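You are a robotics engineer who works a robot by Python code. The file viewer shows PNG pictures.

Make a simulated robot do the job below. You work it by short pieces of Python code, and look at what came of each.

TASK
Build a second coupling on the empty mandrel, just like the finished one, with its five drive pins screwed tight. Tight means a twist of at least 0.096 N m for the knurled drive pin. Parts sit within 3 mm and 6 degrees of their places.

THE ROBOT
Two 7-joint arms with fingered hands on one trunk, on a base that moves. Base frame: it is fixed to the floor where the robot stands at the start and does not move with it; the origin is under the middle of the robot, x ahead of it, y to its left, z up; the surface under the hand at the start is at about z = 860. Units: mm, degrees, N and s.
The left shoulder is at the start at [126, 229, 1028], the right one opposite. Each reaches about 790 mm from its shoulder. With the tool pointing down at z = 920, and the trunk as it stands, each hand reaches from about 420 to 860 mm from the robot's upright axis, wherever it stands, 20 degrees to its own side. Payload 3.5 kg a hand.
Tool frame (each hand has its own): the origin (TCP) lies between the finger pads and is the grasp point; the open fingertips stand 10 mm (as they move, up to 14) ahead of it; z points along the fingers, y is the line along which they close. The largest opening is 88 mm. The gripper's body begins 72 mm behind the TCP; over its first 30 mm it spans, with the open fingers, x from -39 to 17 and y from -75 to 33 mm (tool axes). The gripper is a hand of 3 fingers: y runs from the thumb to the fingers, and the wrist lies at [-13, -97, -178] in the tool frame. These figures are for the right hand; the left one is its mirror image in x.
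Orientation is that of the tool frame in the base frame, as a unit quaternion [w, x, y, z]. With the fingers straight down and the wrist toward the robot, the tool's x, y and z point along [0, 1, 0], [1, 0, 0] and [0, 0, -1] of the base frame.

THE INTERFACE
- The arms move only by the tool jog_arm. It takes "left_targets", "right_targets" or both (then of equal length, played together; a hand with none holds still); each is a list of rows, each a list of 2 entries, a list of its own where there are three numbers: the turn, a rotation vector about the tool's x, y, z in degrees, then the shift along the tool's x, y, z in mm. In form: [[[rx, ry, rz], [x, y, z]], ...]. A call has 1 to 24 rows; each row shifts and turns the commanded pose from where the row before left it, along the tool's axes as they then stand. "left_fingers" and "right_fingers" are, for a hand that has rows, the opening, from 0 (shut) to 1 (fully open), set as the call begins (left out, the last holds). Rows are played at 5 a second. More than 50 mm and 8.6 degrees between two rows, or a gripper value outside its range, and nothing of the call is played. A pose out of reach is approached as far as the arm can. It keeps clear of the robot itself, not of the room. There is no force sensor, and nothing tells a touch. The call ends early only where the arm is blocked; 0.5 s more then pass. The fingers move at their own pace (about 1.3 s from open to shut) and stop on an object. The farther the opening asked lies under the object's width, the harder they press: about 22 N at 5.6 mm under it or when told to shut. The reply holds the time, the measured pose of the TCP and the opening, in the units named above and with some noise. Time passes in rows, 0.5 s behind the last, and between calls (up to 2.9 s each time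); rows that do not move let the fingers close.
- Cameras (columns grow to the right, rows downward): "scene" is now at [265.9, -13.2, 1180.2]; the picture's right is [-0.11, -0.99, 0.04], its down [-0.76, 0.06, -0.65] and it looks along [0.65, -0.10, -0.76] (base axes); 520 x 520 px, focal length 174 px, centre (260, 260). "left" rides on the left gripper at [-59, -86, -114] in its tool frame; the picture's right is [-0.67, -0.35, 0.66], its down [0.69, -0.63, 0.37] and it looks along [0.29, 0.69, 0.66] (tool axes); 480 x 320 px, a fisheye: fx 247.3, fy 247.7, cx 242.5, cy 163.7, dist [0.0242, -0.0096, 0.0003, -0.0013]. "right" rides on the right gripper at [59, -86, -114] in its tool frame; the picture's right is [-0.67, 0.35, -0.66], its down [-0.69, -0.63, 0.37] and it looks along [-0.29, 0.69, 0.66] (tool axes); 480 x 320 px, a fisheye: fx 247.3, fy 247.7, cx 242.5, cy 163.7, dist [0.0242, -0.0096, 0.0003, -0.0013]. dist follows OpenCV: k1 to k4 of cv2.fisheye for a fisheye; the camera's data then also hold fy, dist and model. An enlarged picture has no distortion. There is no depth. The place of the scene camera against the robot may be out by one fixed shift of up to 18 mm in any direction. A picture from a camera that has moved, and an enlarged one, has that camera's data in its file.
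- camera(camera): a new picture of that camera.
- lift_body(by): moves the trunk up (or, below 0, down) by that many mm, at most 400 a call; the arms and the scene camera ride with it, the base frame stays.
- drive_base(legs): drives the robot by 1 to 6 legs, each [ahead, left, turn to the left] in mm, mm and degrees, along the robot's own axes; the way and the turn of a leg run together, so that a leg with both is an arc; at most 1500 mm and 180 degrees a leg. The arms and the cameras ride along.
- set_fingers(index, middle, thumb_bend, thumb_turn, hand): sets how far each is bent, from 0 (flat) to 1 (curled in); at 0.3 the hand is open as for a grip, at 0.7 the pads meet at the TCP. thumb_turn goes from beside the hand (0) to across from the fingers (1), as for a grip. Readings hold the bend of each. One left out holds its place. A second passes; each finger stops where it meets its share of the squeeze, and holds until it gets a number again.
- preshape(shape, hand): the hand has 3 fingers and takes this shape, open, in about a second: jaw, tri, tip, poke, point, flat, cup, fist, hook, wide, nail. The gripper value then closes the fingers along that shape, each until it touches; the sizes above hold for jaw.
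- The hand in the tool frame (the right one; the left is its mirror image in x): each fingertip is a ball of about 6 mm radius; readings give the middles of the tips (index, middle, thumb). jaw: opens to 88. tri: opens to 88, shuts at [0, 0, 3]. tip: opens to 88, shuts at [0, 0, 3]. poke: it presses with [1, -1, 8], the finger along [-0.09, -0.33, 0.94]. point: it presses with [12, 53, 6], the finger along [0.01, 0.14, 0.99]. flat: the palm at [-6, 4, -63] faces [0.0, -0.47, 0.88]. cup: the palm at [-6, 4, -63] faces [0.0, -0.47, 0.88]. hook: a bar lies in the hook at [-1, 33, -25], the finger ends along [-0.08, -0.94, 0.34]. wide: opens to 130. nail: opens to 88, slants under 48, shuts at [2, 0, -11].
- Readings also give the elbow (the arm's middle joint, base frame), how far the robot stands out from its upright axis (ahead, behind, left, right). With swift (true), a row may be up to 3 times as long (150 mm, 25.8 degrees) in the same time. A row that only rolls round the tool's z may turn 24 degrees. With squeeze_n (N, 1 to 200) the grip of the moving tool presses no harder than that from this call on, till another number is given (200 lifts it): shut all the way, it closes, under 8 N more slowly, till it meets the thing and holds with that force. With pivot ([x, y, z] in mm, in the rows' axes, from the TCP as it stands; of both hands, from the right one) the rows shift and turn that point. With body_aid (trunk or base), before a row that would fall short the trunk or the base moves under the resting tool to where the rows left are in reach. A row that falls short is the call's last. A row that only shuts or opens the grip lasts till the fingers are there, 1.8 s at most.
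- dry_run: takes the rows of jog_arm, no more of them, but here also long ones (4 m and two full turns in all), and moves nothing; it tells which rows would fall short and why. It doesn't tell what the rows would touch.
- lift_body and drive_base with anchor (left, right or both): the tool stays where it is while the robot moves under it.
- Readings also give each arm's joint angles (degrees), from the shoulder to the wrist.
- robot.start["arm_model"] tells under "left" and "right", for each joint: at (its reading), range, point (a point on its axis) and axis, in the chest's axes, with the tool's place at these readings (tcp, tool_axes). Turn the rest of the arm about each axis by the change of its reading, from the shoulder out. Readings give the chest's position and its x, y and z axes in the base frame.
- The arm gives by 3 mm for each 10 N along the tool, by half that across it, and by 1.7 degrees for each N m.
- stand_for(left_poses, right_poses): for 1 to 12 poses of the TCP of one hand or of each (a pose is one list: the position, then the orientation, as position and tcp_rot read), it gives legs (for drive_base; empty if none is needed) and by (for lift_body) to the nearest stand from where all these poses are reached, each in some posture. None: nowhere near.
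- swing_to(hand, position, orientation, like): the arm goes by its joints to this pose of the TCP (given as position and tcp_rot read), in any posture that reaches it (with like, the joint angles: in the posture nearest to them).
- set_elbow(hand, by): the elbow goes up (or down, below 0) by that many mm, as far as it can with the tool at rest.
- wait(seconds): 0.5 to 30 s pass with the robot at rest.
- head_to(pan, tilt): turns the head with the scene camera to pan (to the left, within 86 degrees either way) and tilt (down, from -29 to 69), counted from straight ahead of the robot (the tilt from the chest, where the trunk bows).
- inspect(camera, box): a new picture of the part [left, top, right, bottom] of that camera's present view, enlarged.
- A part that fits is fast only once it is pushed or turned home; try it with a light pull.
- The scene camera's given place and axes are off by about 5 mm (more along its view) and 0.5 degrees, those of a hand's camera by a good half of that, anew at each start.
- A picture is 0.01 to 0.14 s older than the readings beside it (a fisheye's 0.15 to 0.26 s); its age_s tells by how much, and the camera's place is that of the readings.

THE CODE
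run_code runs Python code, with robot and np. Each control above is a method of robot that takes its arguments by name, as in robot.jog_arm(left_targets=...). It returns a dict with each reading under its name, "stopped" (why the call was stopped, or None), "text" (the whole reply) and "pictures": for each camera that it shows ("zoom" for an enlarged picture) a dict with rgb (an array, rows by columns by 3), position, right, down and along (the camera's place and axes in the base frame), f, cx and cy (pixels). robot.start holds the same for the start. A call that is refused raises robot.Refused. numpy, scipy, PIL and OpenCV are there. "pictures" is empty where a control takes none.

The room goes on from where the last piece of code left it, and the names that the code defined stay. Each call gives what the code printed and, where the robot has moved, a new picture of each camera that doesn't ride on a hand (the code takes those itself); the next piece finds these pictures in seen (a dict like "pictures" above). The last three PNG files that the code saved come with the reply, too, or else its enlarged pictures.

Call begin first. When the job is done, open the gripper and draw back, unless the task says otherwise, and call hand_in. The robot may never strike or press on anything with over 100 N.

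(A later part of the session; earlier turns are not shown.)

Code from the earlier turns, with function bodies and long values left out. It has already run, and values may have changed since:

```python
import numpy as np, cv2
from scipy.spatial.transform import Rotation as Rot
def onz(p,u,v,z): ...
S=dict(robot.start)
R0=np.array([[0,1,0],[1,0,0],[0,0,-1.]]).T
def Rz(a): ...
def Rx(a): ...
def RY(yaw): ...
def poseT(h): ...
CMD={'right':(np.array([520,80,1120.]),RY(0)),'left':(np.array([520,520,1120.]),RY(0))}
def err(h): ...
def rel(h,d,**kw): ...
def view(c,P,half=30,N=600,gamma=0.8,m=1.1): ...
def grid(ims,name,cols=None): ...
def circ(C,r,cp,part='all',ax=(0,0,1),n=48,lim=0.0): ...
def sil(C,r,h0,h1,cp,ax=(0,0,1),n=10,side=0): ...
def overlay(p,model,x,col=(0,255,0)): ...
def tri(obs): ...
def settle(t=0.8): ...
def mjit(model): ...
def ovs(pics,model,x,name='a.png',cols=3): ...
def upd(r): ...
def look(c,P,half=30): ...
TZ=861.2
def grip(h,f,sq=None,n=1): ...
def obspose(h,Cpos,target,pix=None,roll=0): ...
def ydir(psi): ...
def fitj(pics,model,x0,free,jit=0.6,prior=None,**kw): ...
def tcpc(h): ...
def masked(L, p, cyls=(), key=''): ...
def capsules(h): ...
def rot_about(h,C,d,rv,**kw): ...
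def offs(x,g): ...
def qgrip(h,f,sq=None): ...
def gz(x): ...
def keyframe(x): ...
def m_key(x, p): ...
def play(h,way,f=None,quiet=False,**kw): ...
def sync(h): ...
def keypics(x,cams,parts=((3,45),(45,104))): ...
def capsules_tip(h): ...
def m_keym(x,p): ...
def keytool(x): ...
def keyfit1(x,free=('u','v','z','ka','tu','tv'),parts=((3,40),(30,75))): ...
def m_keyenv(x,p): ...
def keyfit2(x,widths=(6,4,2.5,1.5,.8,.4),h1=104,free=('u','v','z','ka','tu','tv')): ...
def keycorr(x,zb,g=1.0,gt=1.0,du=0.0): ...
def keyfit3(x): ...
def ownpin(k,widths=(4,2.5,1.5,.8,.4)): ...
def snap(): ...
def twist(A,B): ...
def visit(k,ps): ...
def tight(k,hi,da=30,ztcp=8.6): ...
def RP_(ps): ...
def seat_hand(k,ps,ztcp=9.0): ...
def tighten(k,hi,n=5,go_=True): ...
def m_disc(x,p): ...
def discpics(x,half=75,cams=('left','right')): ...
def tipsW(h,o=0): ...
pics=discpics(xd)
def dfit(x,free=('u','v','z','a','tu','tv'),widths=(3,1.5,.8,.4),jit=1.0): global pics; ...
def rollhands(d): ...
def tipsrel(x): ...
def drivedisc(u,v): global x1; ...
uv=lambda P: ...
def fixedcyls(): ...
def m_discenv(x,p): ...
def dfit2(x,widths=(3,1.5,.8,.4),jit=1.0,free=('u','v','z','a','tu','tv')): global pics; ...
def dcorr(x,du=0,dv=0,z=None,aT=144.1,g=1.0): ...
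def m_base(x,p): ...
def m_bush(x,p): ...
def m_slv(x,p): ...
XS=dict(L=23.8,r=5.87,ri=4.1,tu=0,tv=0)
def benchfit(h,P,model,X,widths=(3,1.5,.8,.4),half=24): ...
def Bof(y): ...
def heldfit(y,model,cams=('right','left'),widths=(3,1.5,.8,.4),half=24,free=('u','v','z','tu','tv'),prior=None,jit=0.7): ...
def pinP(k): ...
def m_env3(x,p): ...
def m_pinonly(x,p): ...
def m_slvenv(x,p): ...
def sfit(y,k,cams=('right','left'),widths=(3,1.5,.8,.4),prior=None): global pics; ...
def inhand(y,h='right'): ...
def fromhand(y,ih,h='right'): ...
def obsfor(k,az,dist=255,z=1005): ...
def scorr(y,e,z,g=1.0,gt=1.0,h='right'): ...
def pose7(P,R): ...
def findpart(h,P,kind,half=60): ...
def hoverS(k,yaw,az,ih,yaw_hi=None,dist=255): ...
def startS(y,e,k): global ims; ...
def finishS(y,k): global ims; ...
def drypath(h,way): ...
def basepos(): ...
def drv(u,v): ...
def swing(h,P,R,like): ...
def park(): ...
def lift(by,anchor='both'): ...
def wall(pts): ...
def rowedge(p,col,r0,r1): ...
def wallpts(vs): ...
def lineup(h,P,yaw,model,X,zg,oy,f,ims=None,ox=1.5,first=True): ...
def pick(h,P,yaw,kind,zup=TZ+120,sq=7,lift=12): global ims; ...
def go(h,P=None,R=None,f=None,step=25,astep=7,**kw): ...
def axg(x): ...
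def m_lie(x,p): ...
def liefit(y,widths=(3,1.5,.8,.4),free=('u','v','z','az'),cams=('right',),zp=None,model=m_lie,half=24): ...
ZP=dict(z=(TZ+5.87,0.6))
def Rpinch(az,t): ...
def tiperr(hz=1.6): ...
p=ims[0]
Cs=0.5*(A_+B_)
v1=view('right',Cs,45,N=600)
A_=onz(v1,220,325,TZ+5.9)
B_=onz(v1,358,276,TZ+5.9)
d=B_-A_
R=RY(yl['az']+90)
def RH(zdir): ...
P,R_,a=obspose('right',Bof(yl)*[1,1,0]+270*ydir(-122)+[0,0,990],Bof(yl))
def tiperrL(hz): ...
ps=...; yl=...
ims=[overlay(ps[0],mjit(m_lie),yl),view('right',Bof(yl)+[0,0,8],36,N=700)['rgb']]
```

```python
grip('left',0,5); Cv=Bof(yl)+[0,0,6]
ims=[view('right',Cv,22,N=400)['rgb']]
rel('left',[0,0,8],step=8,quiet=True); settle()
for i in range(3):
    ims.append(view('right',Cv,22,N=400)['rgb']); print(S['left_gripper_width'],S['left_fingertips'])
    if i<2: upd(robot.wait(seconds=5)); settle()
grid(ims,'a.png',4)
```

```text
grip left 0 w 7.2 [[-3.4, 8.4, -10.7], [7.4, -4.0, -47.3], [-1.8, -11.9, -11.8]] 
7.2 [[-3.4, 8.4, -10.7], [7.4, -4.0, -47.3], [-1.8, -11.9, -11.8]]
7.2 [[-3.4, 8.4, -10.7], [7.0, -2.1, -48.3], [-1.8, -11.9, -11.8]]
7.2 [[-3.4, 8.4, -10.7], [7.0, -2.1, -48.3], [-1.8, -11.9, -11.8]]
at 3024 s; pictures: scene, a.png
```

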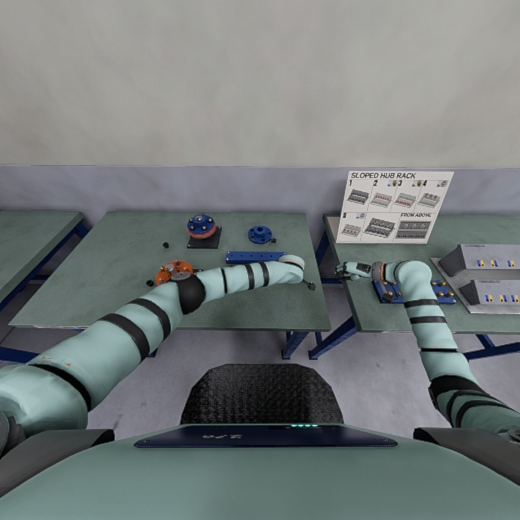

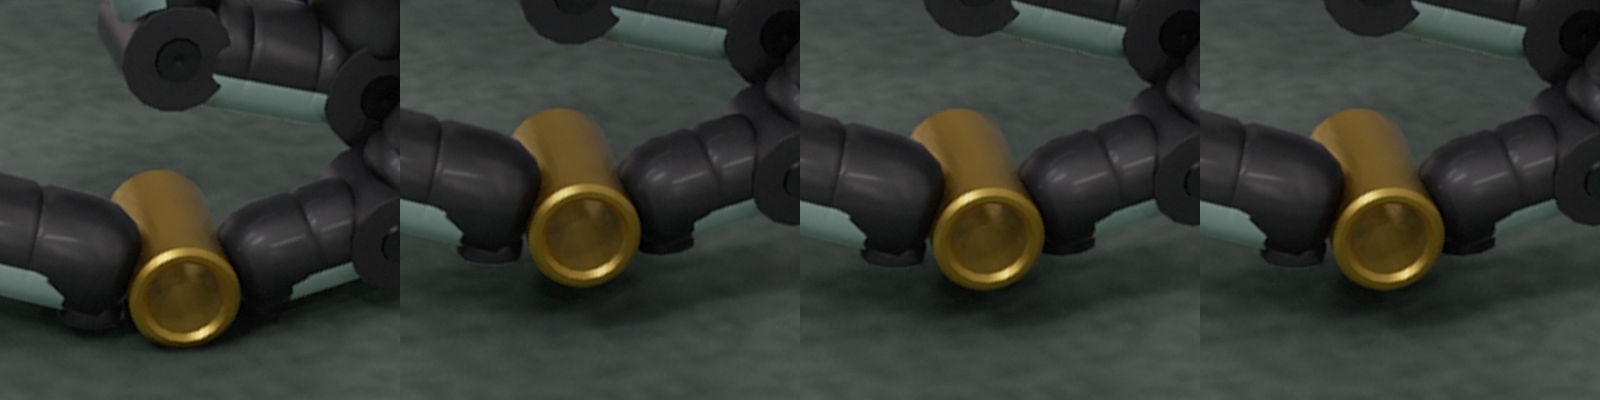

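```python
def handpic(h,pt=(0,0,-9),half=22):
    settle(); P,R_=poseT(h); p=look(h,tcpc(h)+R_@np.array(pt),half); return cv2.resize(p['rgb'],(400,400))
ims=[handpic('left')]
def gp(G,R_): return np.array(G,float)-R_@[-2.5,0,-10]
go('right',CMD['right'][0]+[-40,-30,90],step=25)
R1=Rz(-10)@Rx(-50)@R0
go('left',gp([590,-90,TZ+22],R1),R1,step=12,astep=5); ims.append(handpic('left')); print(S['left_gripper_width'],S['left_fingertips'])
R2=Rz(-10)@Rx(-5)@R0
go('left',gp([570,-40,TZ+20],R2),R2,step=12,astep=5); ims.append(handpic('left')); print(S['left_gripper_width'],S['left_fingertips'])
R1=Rz(0)@Rx(-55)@R0
go('left',gp([560,-20,TZ+22],R1),R1,step=12,astep=5); ims.append(handpic('left')); print(S['left_gripper_width'],S['left_fingertips'])
grid(ims,'a.png',4)
```

```text
6.0 [[-2.9, 8.0, -9.3], [7.0, -2.1, -48.3], [-2.5, -12.3, -10.7]]
4.8 [[-2.5, 7.2, -9.5], [7.0, -2.1, -48.3], [-2.5, -12.3, -10.7]]
3.8 [[-2.7, 6.8, -10.2], [7.0, -2.1, -48.3], [-2.5, -12.3, -10.7]]
at 3039 s; pictures: scene, a.png
```

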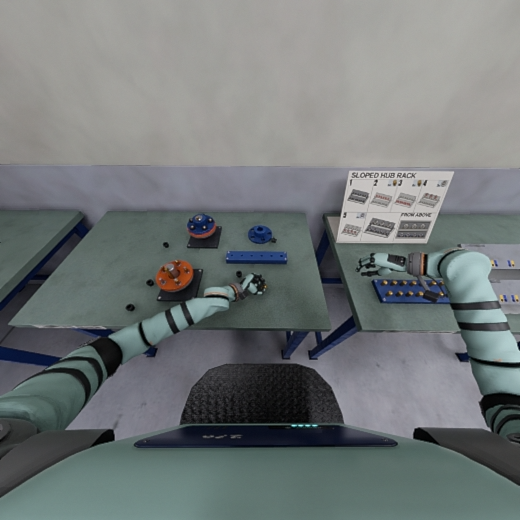

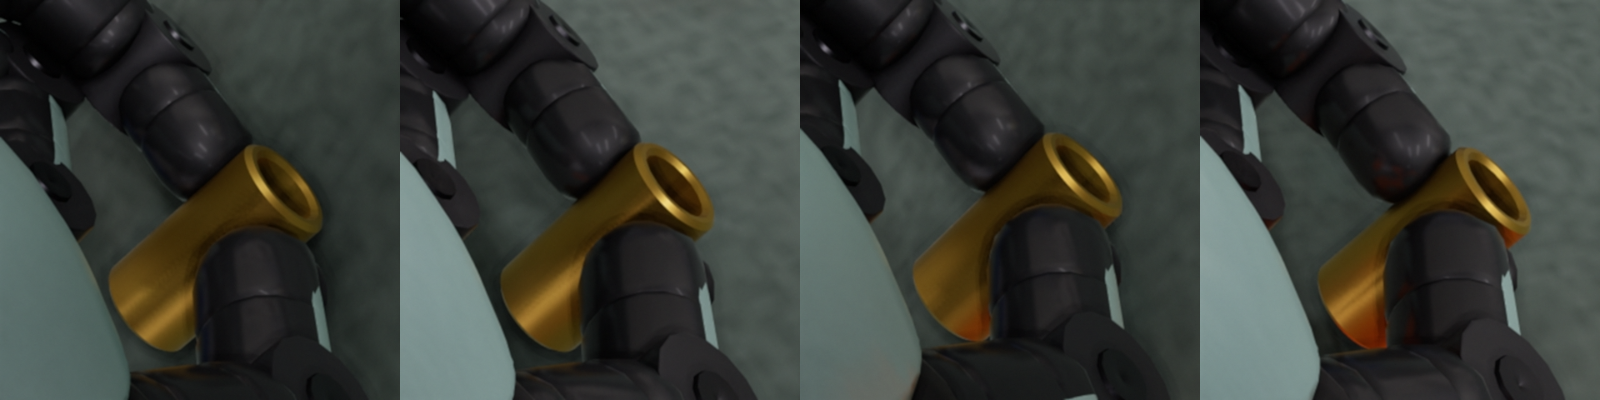

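```python
G=tipsW('left').mean(0); print(G)
P,R_,a=obspose('right',G*[1,1,0]+280*ydir(-140)+[0,0,965],G-[0,0,6]); print(P,a,drypath('right',[(P+[0,-40,70],R_),(P,R_)]))
go('right',P+[0,-40,70],R_); go('right',P,R_,step=15)
Rl=CMD['left'][1]; C0=G+Rl@[3,0,3.5]
y2=dict(u=C0[0],v=C0[1],z=C0[2],az=-90,el=55)
y2,ps=liefit(y2,free=('u','v','z','az','el'),cams=('left','right'),widths=(4,3,1.5,.8,.4))
print(S['left_gripper_width'],(tipsW('left')-Bof(y2)).round(1)); grid([overlay(p,mjit(m_lie),y2) for p in ps]+[view('right',G+[0,50,20],90,N=500)['rgb']],'a.png',3)
```

```text
[556.84 -19.89 883.27]
[ 478.54 -159.54  904.19] [41.04 27.77] (5, 'every row is in reach')
{'u': 550.96, 'v': -18.18, 'z': 881.45, 'az': -71.56, 'el': 54.83} med 0.09 [19, 29] off [[-0.0, 0.0, 0.0], [-0.1, -6.8, -3.4]]
3.8 [[15.9 -0.9  3.1]
 [-3.1 -0.3  3.2]]
at 3044 s; pictures: scene, a.png
```

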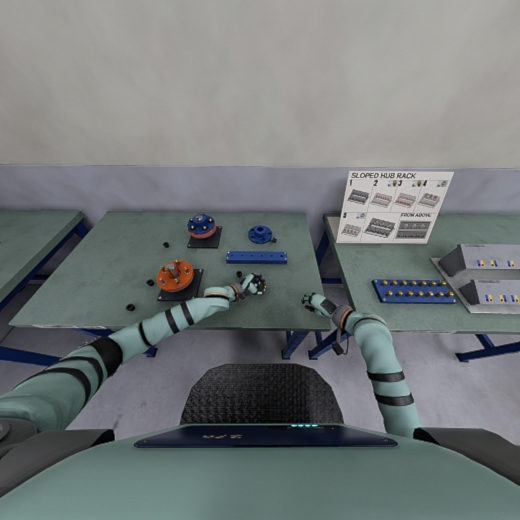

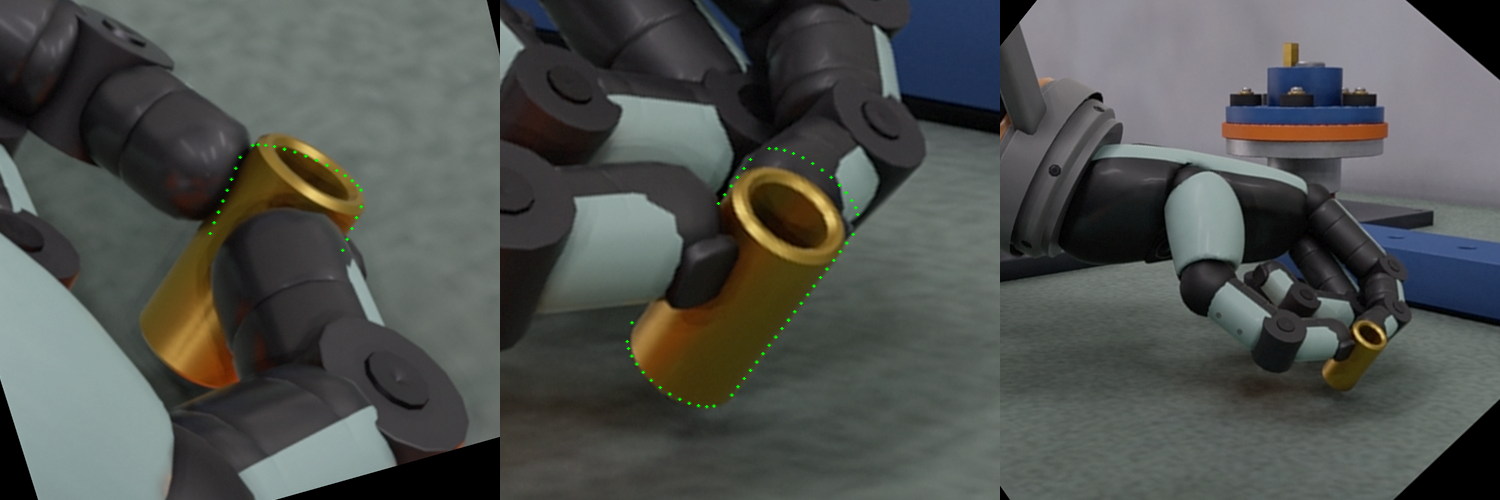

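```python
Tt,e_=tri([(ps[0],314,170),(ps[1],288,215)]); print(Tt,e_)
def liefit(y,widths=(3,1.5,.8,.4),free=('u','v','z','az'),cams=('right',),zp=None,model=m_lie,half=24,nocaps=False):
    ps=[]
    for c in cams:
        p=view(c,Bof(y),half,N=500); p.update(grp=c,caps=capsules('right')+capsules('left'),jit=0.01 if len(cams)==1 else 0.6); ps.append(p)
    return fitj(ps,model,y,list(free),widths=widths,prior=zp,thr=1.2),ps
y2=dict(az=-90,el=55); C0=Tt-axg(y2)*11.5; y2.update(u=C0[0],v=C0[1],z=C0[2])
y2,ps=liefit(y2,free=('u','v','z','az','el'),cams=('left','right'),widths=(2,1.5,.8,.4))
print(CMD['left'][1].T@(Bof(y2)-tipsW('left').mean(0))); grid([overlay(p,mjit(m_lie),y2) for p in ps],'a.png',3)
```

```text
[555.98 -27.65 884.74] 1.4324426571149145
{'u': 556.51, 'v': -20.24, 'z': 875.44, 'az': -91.73, 'el': 51.51} med 0.042 [14, 50] off [[0.4, -0.3, 0.6], [-0.4, 0.3, -0.6]]
[ 6.66 -0.85  6.42]
at 3044 s; pictures: a.png
```

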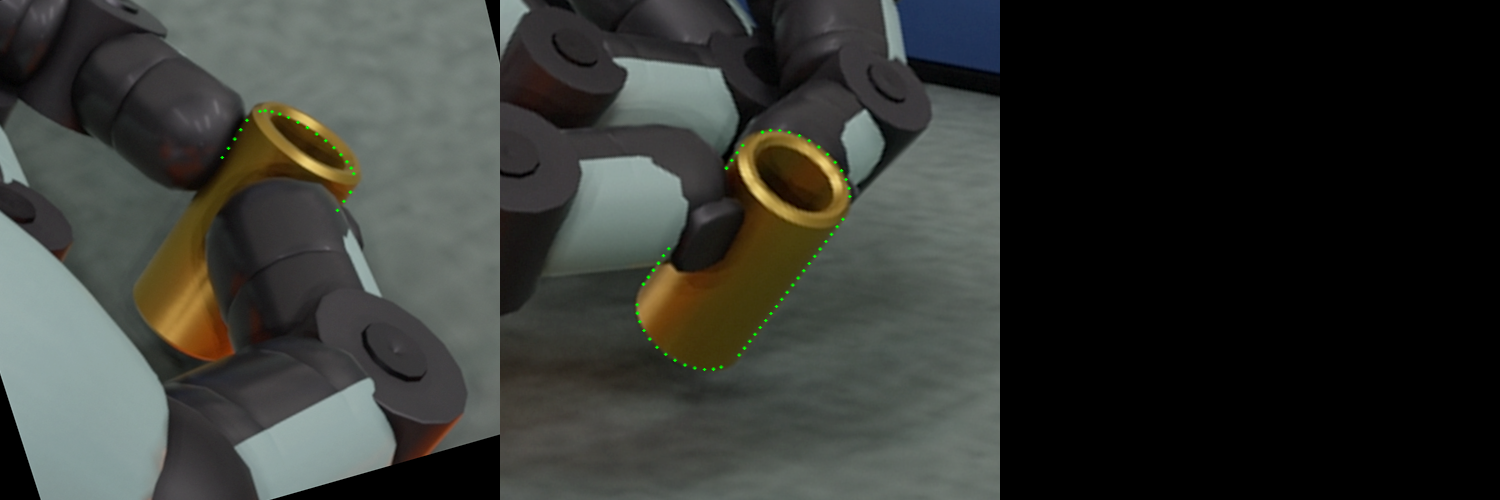

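```python
def rimpt(y):
    a=axg(y); n=np.array([0,0,-1.])+a*a[2]; n/=np.linalg.norm(n); return Bof(y)-a*11.4+n*5.6
def pivot(y,d,dz,h='left'):
    C=rimpt(y); a=axg(y); rv=np.cross(a,[0,0,1.]); rv/=np.linalg.norm(rv)
    Ch=C+offs(y,h)-tcpc(h)+CMD[h][0]; rot_about(h,Ch,np.array([0,0,dz]),rv*d,astep=2.0,step=3,quiet=True); settle()
    Rd=Rot.from_rotvec(rv*d,degrees=True).as_matrix(); B=C+[0,0,dz]+Rd@(Bof(y)-C); return dict(y,u=B[0],v=B[1],z=B[2],el=y['el']+d)
print(rimpt(y2))
y2=pivot(y2,16,TZ+0.3-rimpt(y2)[2])
y2,ps=liefit(y2,free=('u','v','z','az','el'),cams=('left','right'),widths=(3,2,1.5,.8,.4)); print(rimpt(y2),S['left_gripper_width'],err('left'))
grid([overlay(p,mjit(m_lie),y2) for p in ps]+[view('right',G+[10,60,10],80,N=700)['rgb']],'a.png',3)
```

```text
[556.59 -17.53 863.03]
{'u': 557.07, 'v': -16.61, 'z': 873.19, 'az': -109.84, 'el': 58.64} med 0.083 [15, 45] off [[0.1, -0.0, 0.1], [-0.1, 0.0, -0.1]]
[557.46 -15.53 860.54] 3.8 (array([-0.49, -0.56, -0.77]), array([0.28, 0.02, 0.01]))
at 3047 s; pictures: scene
```

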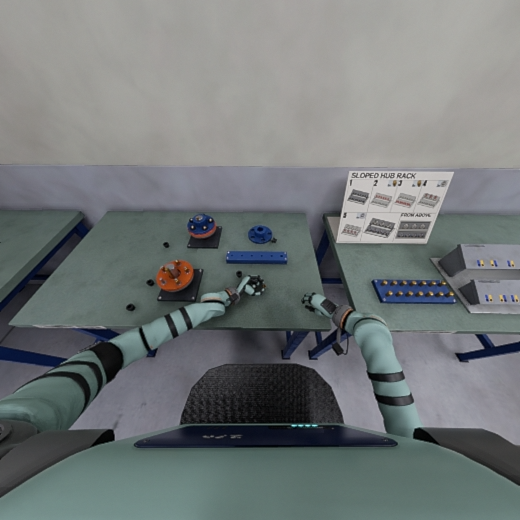

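```python
grid([overlay(p,mjit(m_lie),y2) for p in ps]+[view('right',G+[10,60,10],80,N=500)['rgb']],'b.png',3)
```

```text
at 3047 s; pictures: b.png
```

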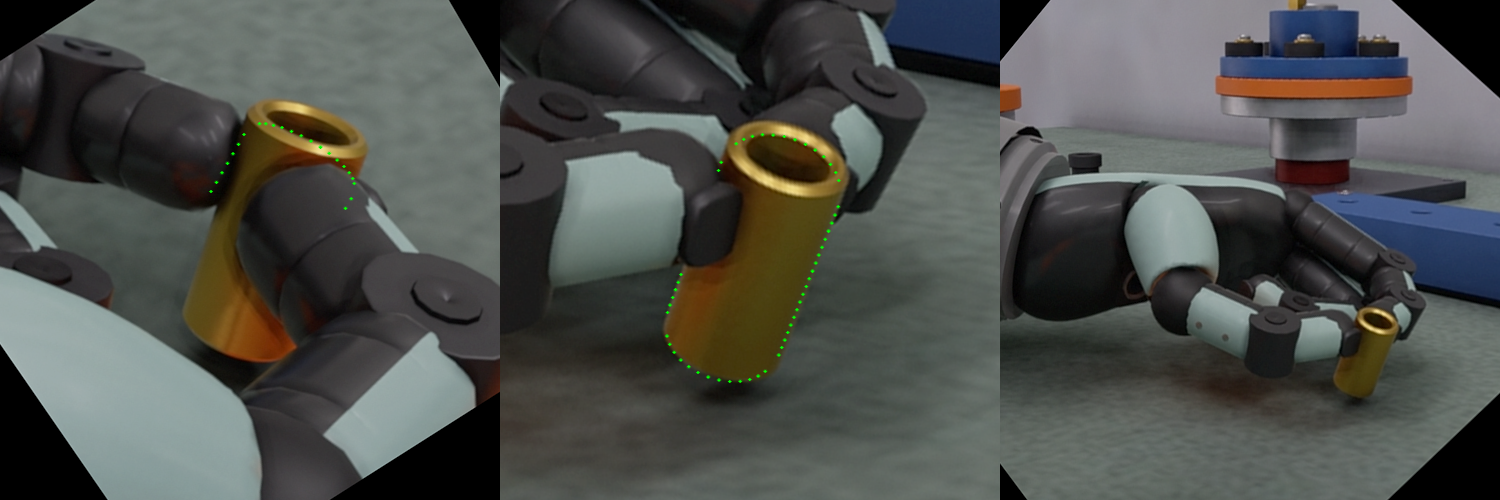

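```python
def topfit(y,px,el,az=-90):
    Tt,e_=tri([(ps[0],*px[0]),(ps[1],*px[1])]); y=dict(y,az=az,el=el); C0=Tt-axg(y)*11.5; y.update(u=C0[0],v=C0[1],z=C0[2]); return y
def m_lie2(x,p):
    cp=p['position']; C=np.array([x['u'],x['v'],x['z']]); ax=axg(x); E=C+ax*11.45
    L=masked([sil(C,5.87,-10.5,10.5,cp,ax,20),circ(C-ax*11.45,5.55,cp,'near',ax,32,lim=0.25)],p,(),'lie2')
    return L+[circ(E,5.6,cp,'far',ax,32,lim=0.25),circ(E,4.3,cp,'near',ax,24,lim=0.2),circ(E-ax*0.4,4.1,cp,'far',ax,24,lim=0.2)]
y2=topfit(y2,((307,127),(286,159)),68)
FRL=('u','v','z','az','el')
y2,ps=liefit(y2,free=FRL,cams=('left','right'),widths=(1.5,1,.6,.4),model=m_lie2); print(rimpt(y2)); ims=[overlay(p,mjit(m_lie2),y2) for p in ps]
y2=pivot(y2,7,np.clip(TZ+0.2-rimpt(y2)[2],-1.5,0))
y2,ps=liefit(y2,free=FRL,cams=('left','right'),widths=(2,1.5,1,.6,.4),model=m_lie2); print(rimpt(y2),S['left_gripper_width'],err('left'))
ims+=[overlay(p,mjit(m_lie2),y2) for p in ps]+[view('right',G+[-40,100,10],90,N=500)['rgb']]
grid(ims,'b.png',3)
```

```text
{'u': 555.85, 'v': -18.01, 'z': 874.47, 'az': -94.14, 'el': 66.03} med 0.068 [33, 74] off [[-0.0, -0.2, 0.2], [0.0, 0.2, -0.2]]
[555.82 -18.5  861.78]
{'u': 555.37, 'v': -17.1, 'z': 874.27, 'az': -93.22, 'el': 72.35} med 0.078 [26, 72] off [[-0.3, -0.1, -0.1], [0.3, 0.1, 0.1]]
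[555.27 -18.98 861.71] 3.9 (array([-1.5 , -2.68,  1.53]), array([0.9 , 0.3 , 0.03]))
at 3049 s; pictures: scene, b.png
```

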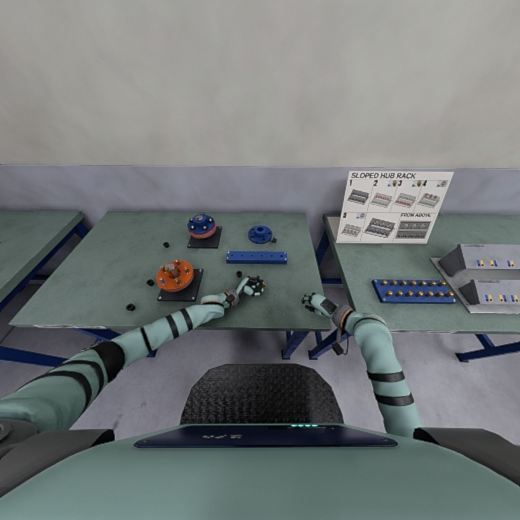

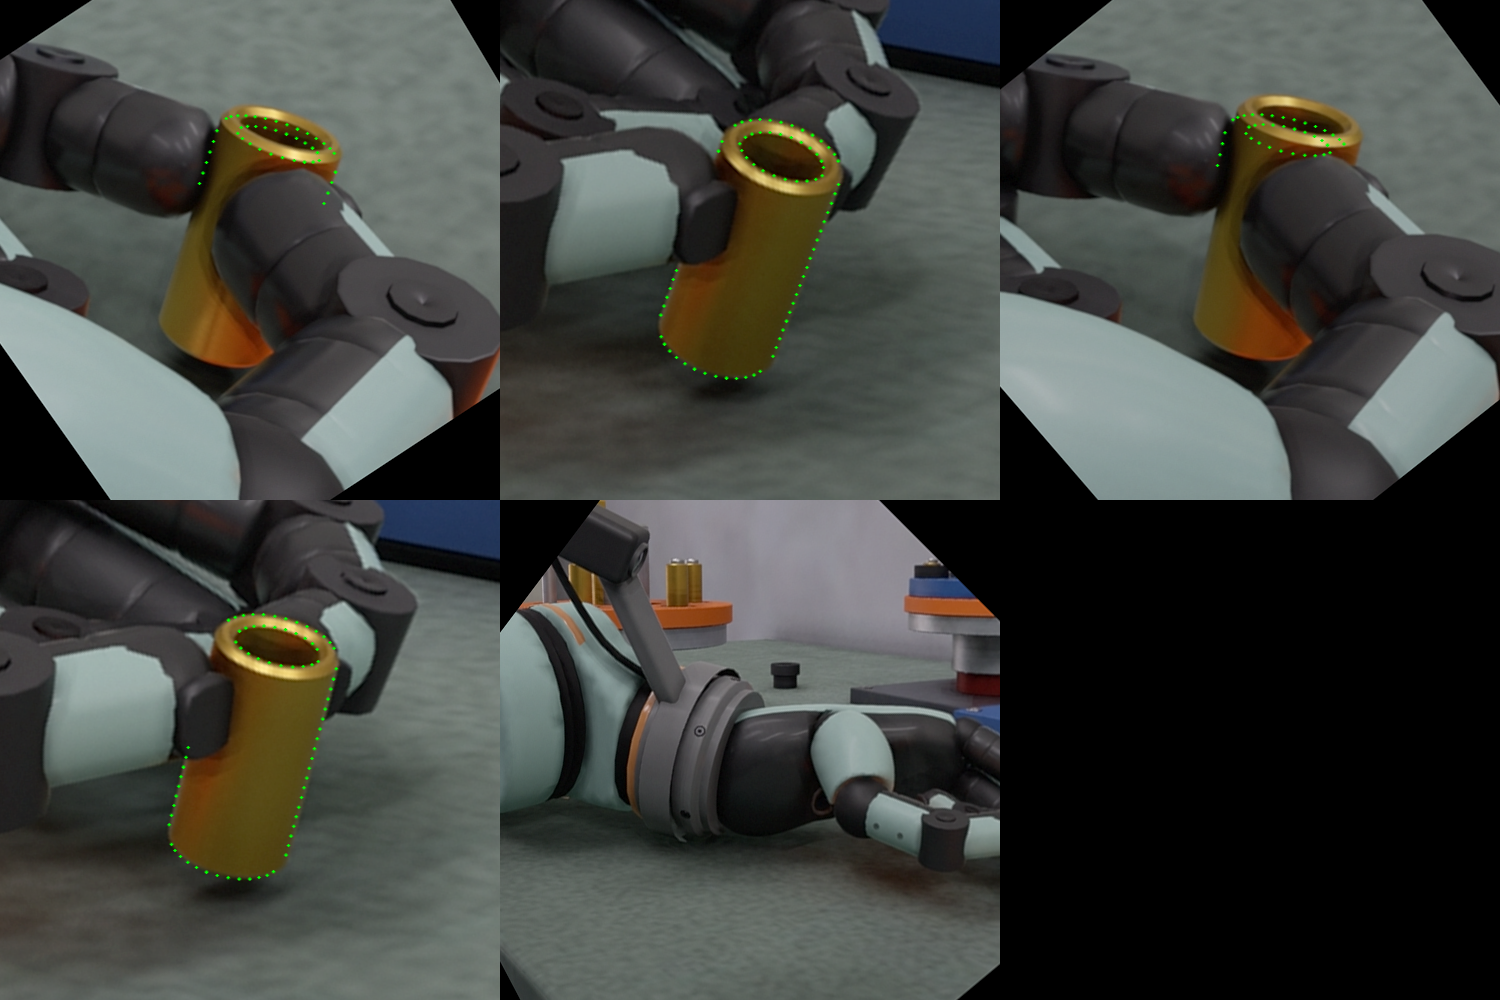

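```python
qgrip('left',0.3); settle(1.0)
ims=[view('right',Bof(y2),30,N=500)['rgb']]
rel('left',[0,6,4],step=2,quiet=True); rel('left',[0,10,30],step=6,quiet=True); settle(); sync('left')
ims.append(view('right',Bof(y2),40,N=500)['rgb']); grid(ims,'b.png',2); print(err('left'))
```

```text
(array([-0.85,  0.09,  0.52]), array([0.24, 0.06, 0.03]))
at 3055 s; pictures: scene, b.png
```

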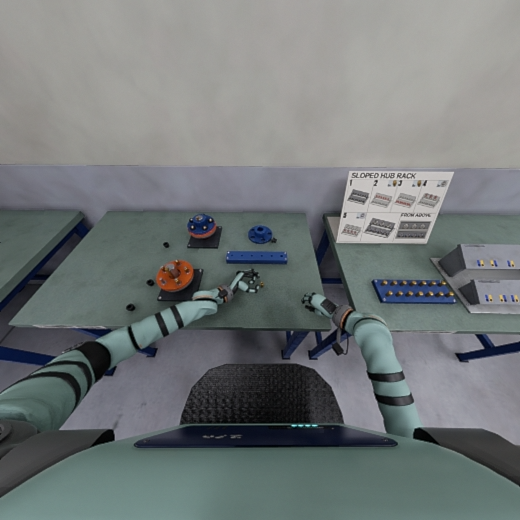

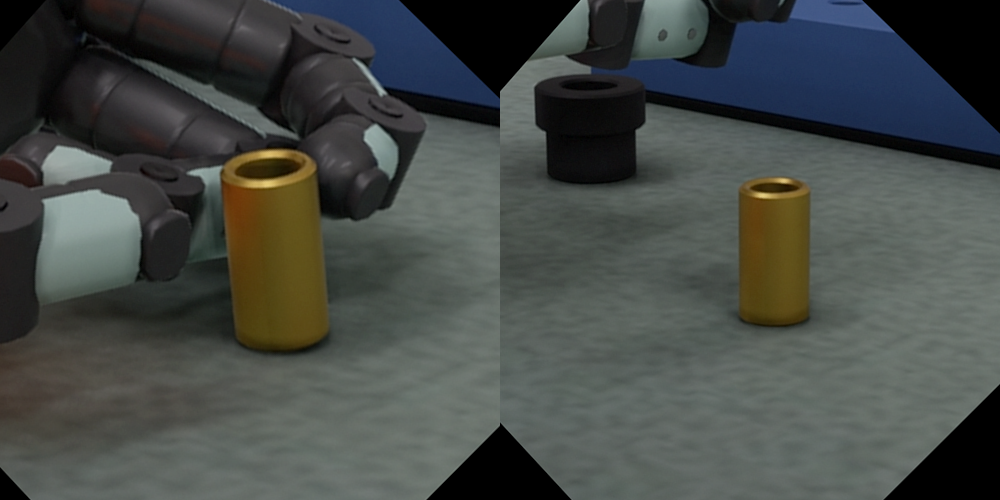

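```python
go('left',CMD['left'][0]+[0,0,90],Rx(-50)@R0,step=15); go('left',[560,100,1080],Rx(-20)@RY(-15))
go('right',CMD['right'][0]+[0,-20,100],step=20)
b=basepos(); go('right',b+[500,-200,1080],Rx(15)@RY(10)); go('left',b+[480,190,1080],Rx(-20)@RY(-15))
upd(robot.preshape(shape='tri',hand='left')); upd(robot.preshape(shape='tri',hand='right')); qgrip('left',0.1); qgrip('right',0.33)
drv(105,345); print(S['left_joint angles'],S['right_joint angles'])
P,R_=obsfor(2,105); go('left',P+[0,30,60],R_); go('left',P,R_,step=15)
go('right',[560,0,1050],RY(30)); ims=[]
go('right',[548,-24,980],RY(30)); Q,p=findpart('right',(556,-14),'slv')
y=lineup('right',Q,30,m_slv,XS,19,1.0,0.33,ims,ox=1.5); tz=tcpc('right')[2]-y['z']
grip('right',0.04,200); rel('right',[0,0,8],step=4,quiet=True); settle(); print(S['right_gripper_width'],S['right_fingertips'])
ims=[handpic('right',(0,0,8))]; grid(ims,'b.png',1)
```

```text
drive None [232.5 272.9 -21.8] [108.58 341.67   0.  ]
(array([-1.47, -1.07,  0.77]), array([ 0.08,  0.1 , -0.18])) (array([-3.8 , -0.23, -1.  ]), array([ 0.07,  0.04, -0.16]))
[57.3, 74.8, -56.3, 117.1, 81.1, -51.0, 66.1] [32.3, 30.6, -2.1, 113.7, 80.4, -115.2, 63.9]
found (np.float64(12.793341289709462), array([568.46, -11.12, 873.2 ]), np.float64(190.42559999999997))
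bench [567.44 -13.06 861.35] [86] 0.072
bench [566.97 -12.17 860.64] [84] 0.067
 e [ 0.25  0.63 -7.72]
bench [567.21 -12.63 860.98] [82] 0.048
 e [-1.07  0.26 -0.38]
bench [567.58 -11.55 861.05] [81] 0.056
 e [0.11 0.71 0.29]
grip right 0.04 w 5.2 [[7.3, 8.4, 3.3], [-8.3, 6.8, 3.6], [0.1, -8.8, 2.1]] 
4.4 [[8.1, 7.1, 3.7], [-7.9, 8.4, 2.9], [0.1, -8.8, 2.1]]
at 3103 s; pictures: scene, b.png
```

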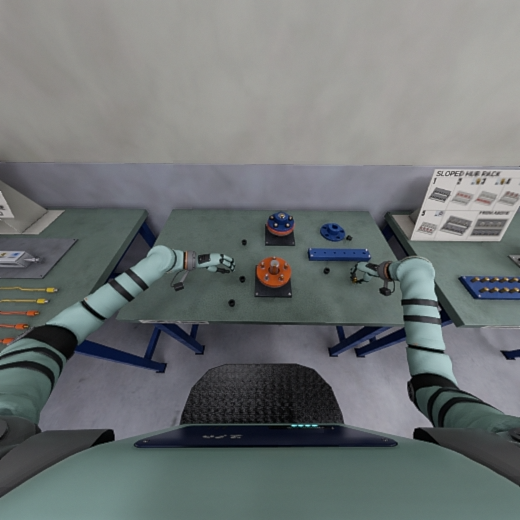

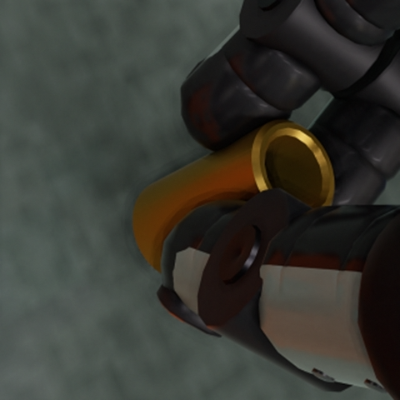

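```python
z0=CMD['right'][0][2]
for P,yw in(([540,60],50),([560,-10],20),([530,130],50)):
    go('right',[P[0],P[1],z0],RY(yw),step=20); ims.append(handpic('right',(0,0,8))); print(S['right_gripper_width'],S['right_fingertips'])
grid(ims,'b.png',4)
```

```text
5.5 [[7.1, 6.7, 3.8], [-7.3, 7.7, 2.4], [0.1, -8.8, 2.1]]
5.6 [[7.8, 7.3, 2.9], [-8.1, 7.3, 3.0], [0.5, -9.3, 2.1]]
5.2 [[8.6, 7.7, 3.6], [-8.5, 8.0, 2.9], [1.1, -8.7, 2.1]]
at 3112 s; pictures: scene, b.png
```

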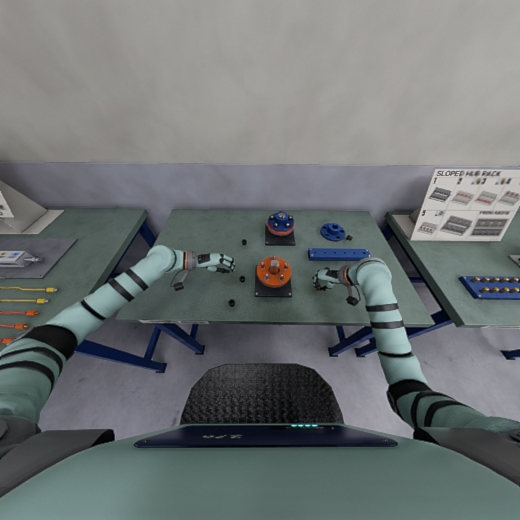

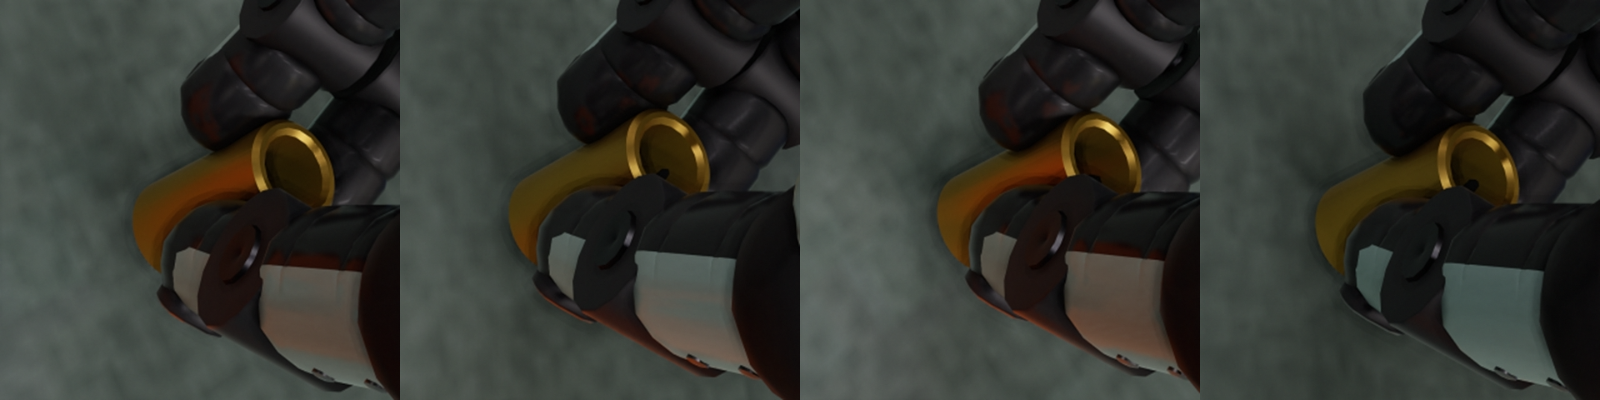

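```python
ih=(np.array([0,-0.3,tz+0.3]),np.array([0,0,-1.]))
y,e=hoverS(2,50,105,ih); ovs(pics,m_slvenv,y,cols=2); print(S['right_joint angles'],S['right_fingertips'])
```

```text
{'u': 536.41, 'v': 327.8, 'z': 969.67, 'tu': 1.08, 'tv': 1.16, 'pu': 536.66, 'pv': 327.98, 'ah': -1.81} med 0.126 [66, 127, 81, 115] off [[-0.0, 0.4, 0.2], [0.6, 1.3, 0.1]]
  to pin [0.26 0.18] gap 6.52 inhand [-0.1 -0.6 19. ]
{'u': 536.28, 'v': 327.81, 'z': 969.59, 'tu': 1.06, 'tv': 1.36, 'pu': 536.53, 'pv': 327.95, 'ah': -1.82} med 0.079 [89, 147, 84, 126] off [[0.4, 0.4, 0.0], [0.8, 0.6, 0.1]]
  to pin [0.25 0.14] gap 6.44 inhand [-0.2 -0.4 19.3]
[32.8, 14.6, -28.2, 111.1, 67.3, -107.7, 36.2] [[7.2, 5.8, 2.6], [-8.4, 8.2, 3.2], [0.1, -10.3, 2.1]]
at 3123 s; pictures: scene, a.png
```

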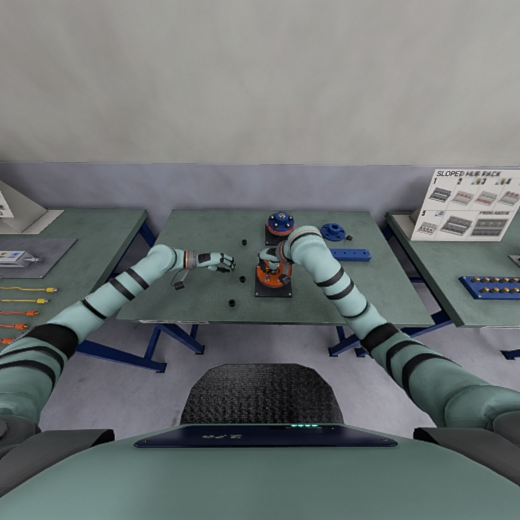

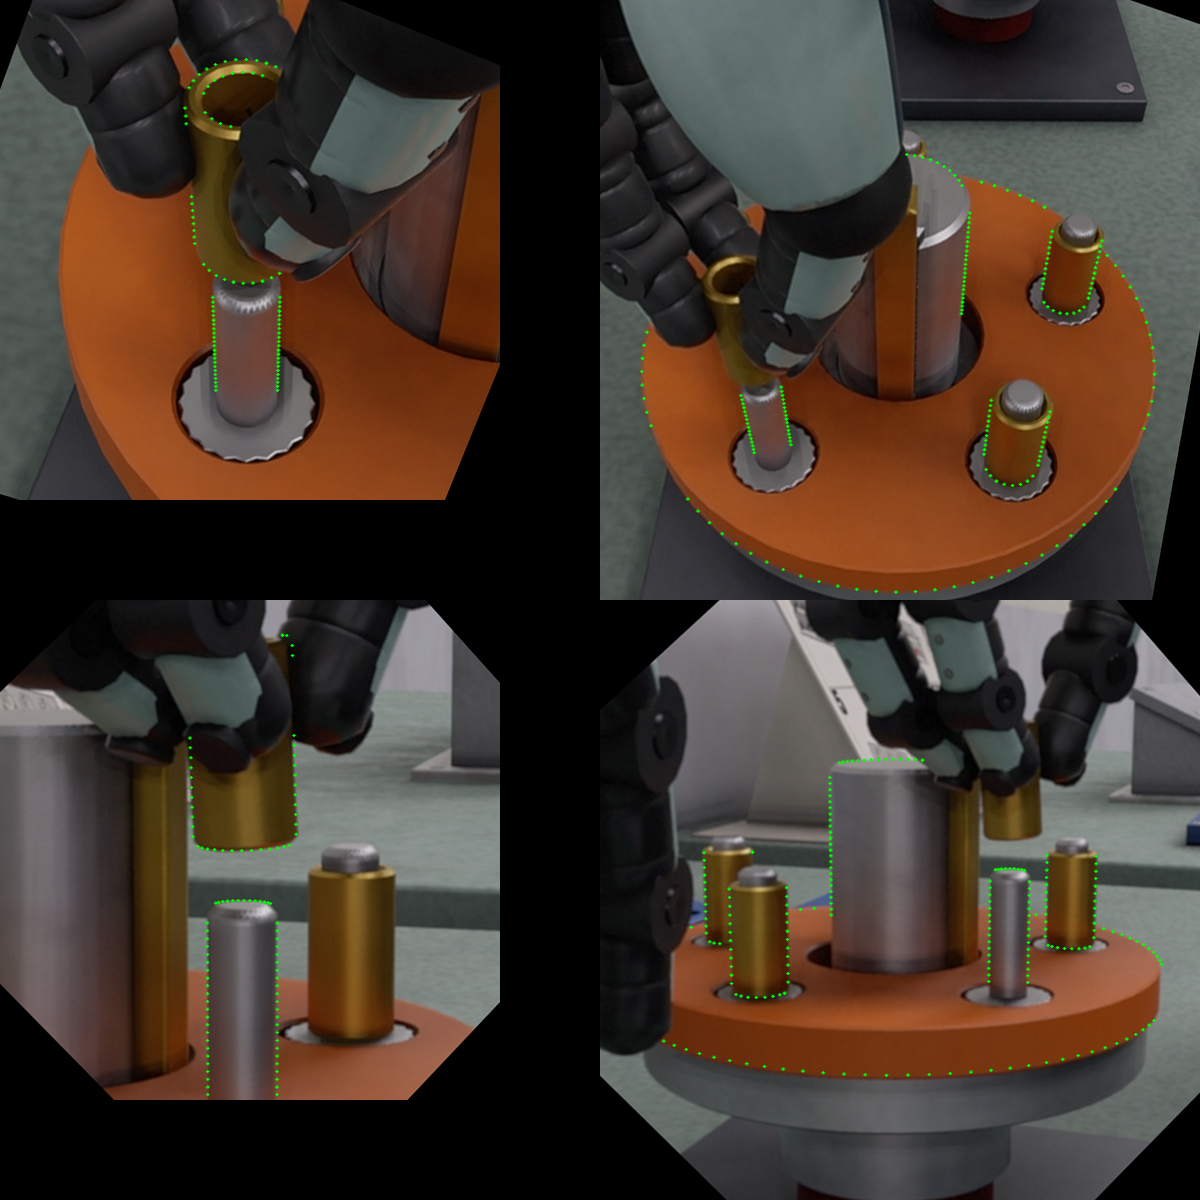

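```python
y,e=startS(y,e,2); y=finishS(y,2)
```

```text
{'u': 537.3, 'v': 327.94, 'z': 966.77, 'tu': 0.03, 'tv': -0.1, 'pu': 536.53, 'pv': 327.87, 'ah': -1.83} med 0.078 [89, 140, 84, 127] off [[-0.0, 0.4, 0.4], [0.9, 0.5, 0.1]]
  to pin [-0.77 -0.07] gap 3.62 inhand [-0.6 -0.1 19. ]
{'u': 537.57, 'v': 327.58, 'z': 965.99, 'tu': 0.09, 'tv': -0.02, 'pu': 536.53, 'pv': 327.94, 'ah': -1.84} med 0.091 [81, 142, 81, 132] off [[-0.3, 0.3, 0.9], [0.8, 0.6, 0.1]]
  to pin [-1.04  0.36] gap 2.84 inhand [-0.7 -0.3 19.2]
{'u': 537.04, 'v': 327.49, 'z': 965.84, 'tu': 1.5, 'tv': 0.37, 'pu': 536.52, 'pv': 327.94, 'ah': -1.84} med 0.086 [80, 140, 89, 128] off [[-0.2, 0.3, 0.9], [0.8, 0.6, 0.1]]
  to pin [-0.52  0.45] gap 2.69 inhand [-0.4 -0.7 19.4]
{'u': 536.63, 'v': 328.35, 'z': 965.94, 'tu': 0.43, 'tv': -0.59, 'pu': 536.54, 'pv': 327.88, 'ah': -1.8} med 0.082 [81, 141, 81, 123] off [[-0.5, -0.4, 0.2], [0.9, 0.5, 0.1]]
  to pin [-0.08 -0.47] gap 2.79 inhand [-0.3 -0.4 19.1]
{'u': 536.34, 'v': 328.17, 'z': 958.35, 'tu': -1.21, 'tv': -0.34, 'pu': 536.53, 'pv': 327.98, 'ah': -1.78} med 0.094 [66, 138, 60, 108] off [[1.0, -0.6, 0.6], [0.8, 0.7, 0.2]]
  to pin [ 0.19 -0.19] gap -4.8 inhand [-0.8 -0.1 19.1]
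{'u': 536.43, 'v': 328.33, 'z': 947.84, 'tu': -2.15, 'tv': -1.57, 'pu': 536.53, 'pv': 327.86, 'ah': -1.79} med 0.115 [37, 115, 41, 101] off [[0.6, 0.2, 0.8], [0.8, 0.7, -0.6]]
  to pin [ 0.11 -0.47] gap -15.31 inhand [-0.5 -0.3 18.6]
{'u': 536.87, 'v': 328.14, 'z': 935.81, 'tu': -0.35, 'tv': 0.72, 'pu': 536.37, 'pv': 327.93, 'ah': -1.84} med 0.108 [81, 135, 62, 93] off [[0.1, 0.0, 1.3], [0.8, 0.5, 0.1]]
  to pin [-0.49 -0.21] gap -27.34 inhand [-1.9 -0.9 42.2]
at 3140 s; pictures: scene, a.png
```

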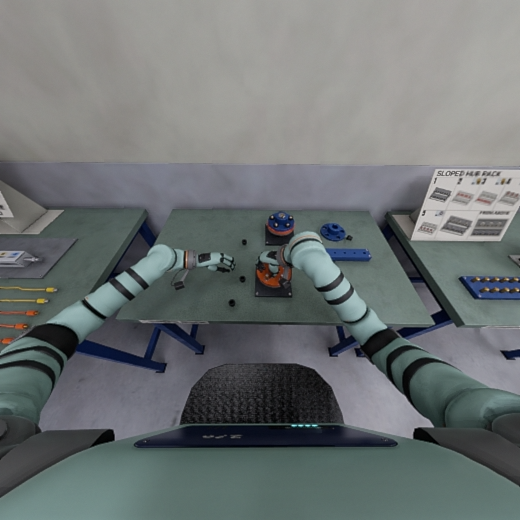

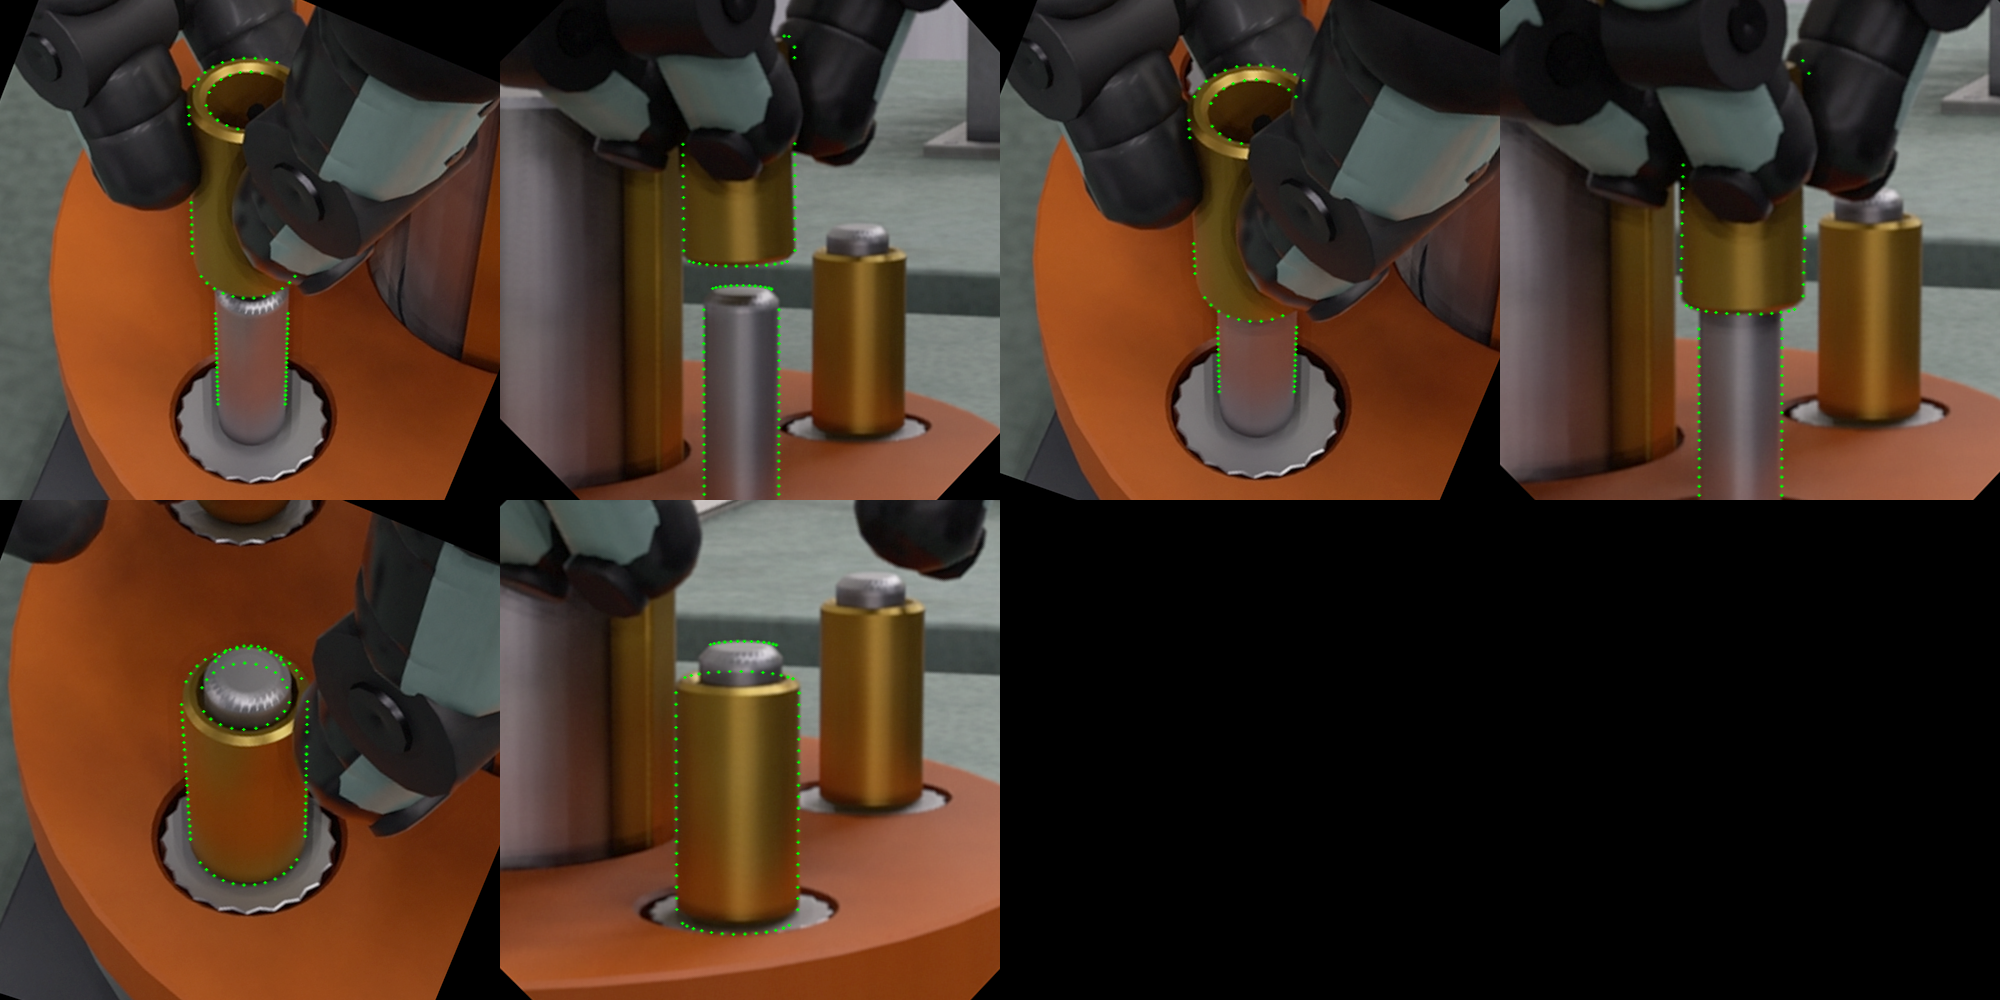

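```python
park(); go('left',basepos()+[420,230,1110],Rx(-20)@RY(-10)); drv(105,235); drv(200,235)
go('right',[800,-10,1010],RY(-10),f=0.85); print(S['right_joint angles'])
v1=view('right',[845,8,880],80,N=700); v2=view('scene',[835,8,880],80,N=700); grid([v1['rgb'],v2['rgb']],'a.png',2)
```

```text
[60.9, 75.3, -60.9, 116.1, 81.0, -48.4, 65.9] [32.9, 29.1, -0.9, 112.6, 80.2, -116.5, 63.2]
drive None [187. 174. -22.] [104.96 232.87   0.  ]
(array([-0.68,  1.66,  0.7 ]), array([-0.11,  0.25, -0.01])) (array([0.43, 2.83, 0.23]), array([ 0.12,  0.16, -0.  ]))
drive None [271.8 138.3 -21.8] [196.97 232.82   0.  ]
(array([1.34, 1.23, 0.71]), array([-0.25,  0.09, -0.08])) (array([1.71, 1.34, 0.93]), array([-0.13,  0.15, -0.04]))
[42.4, 26.2, -11.2, 85.4, 49.1, -104.0, 62.0]
at 3162 s; pictures: scene, a.png
```

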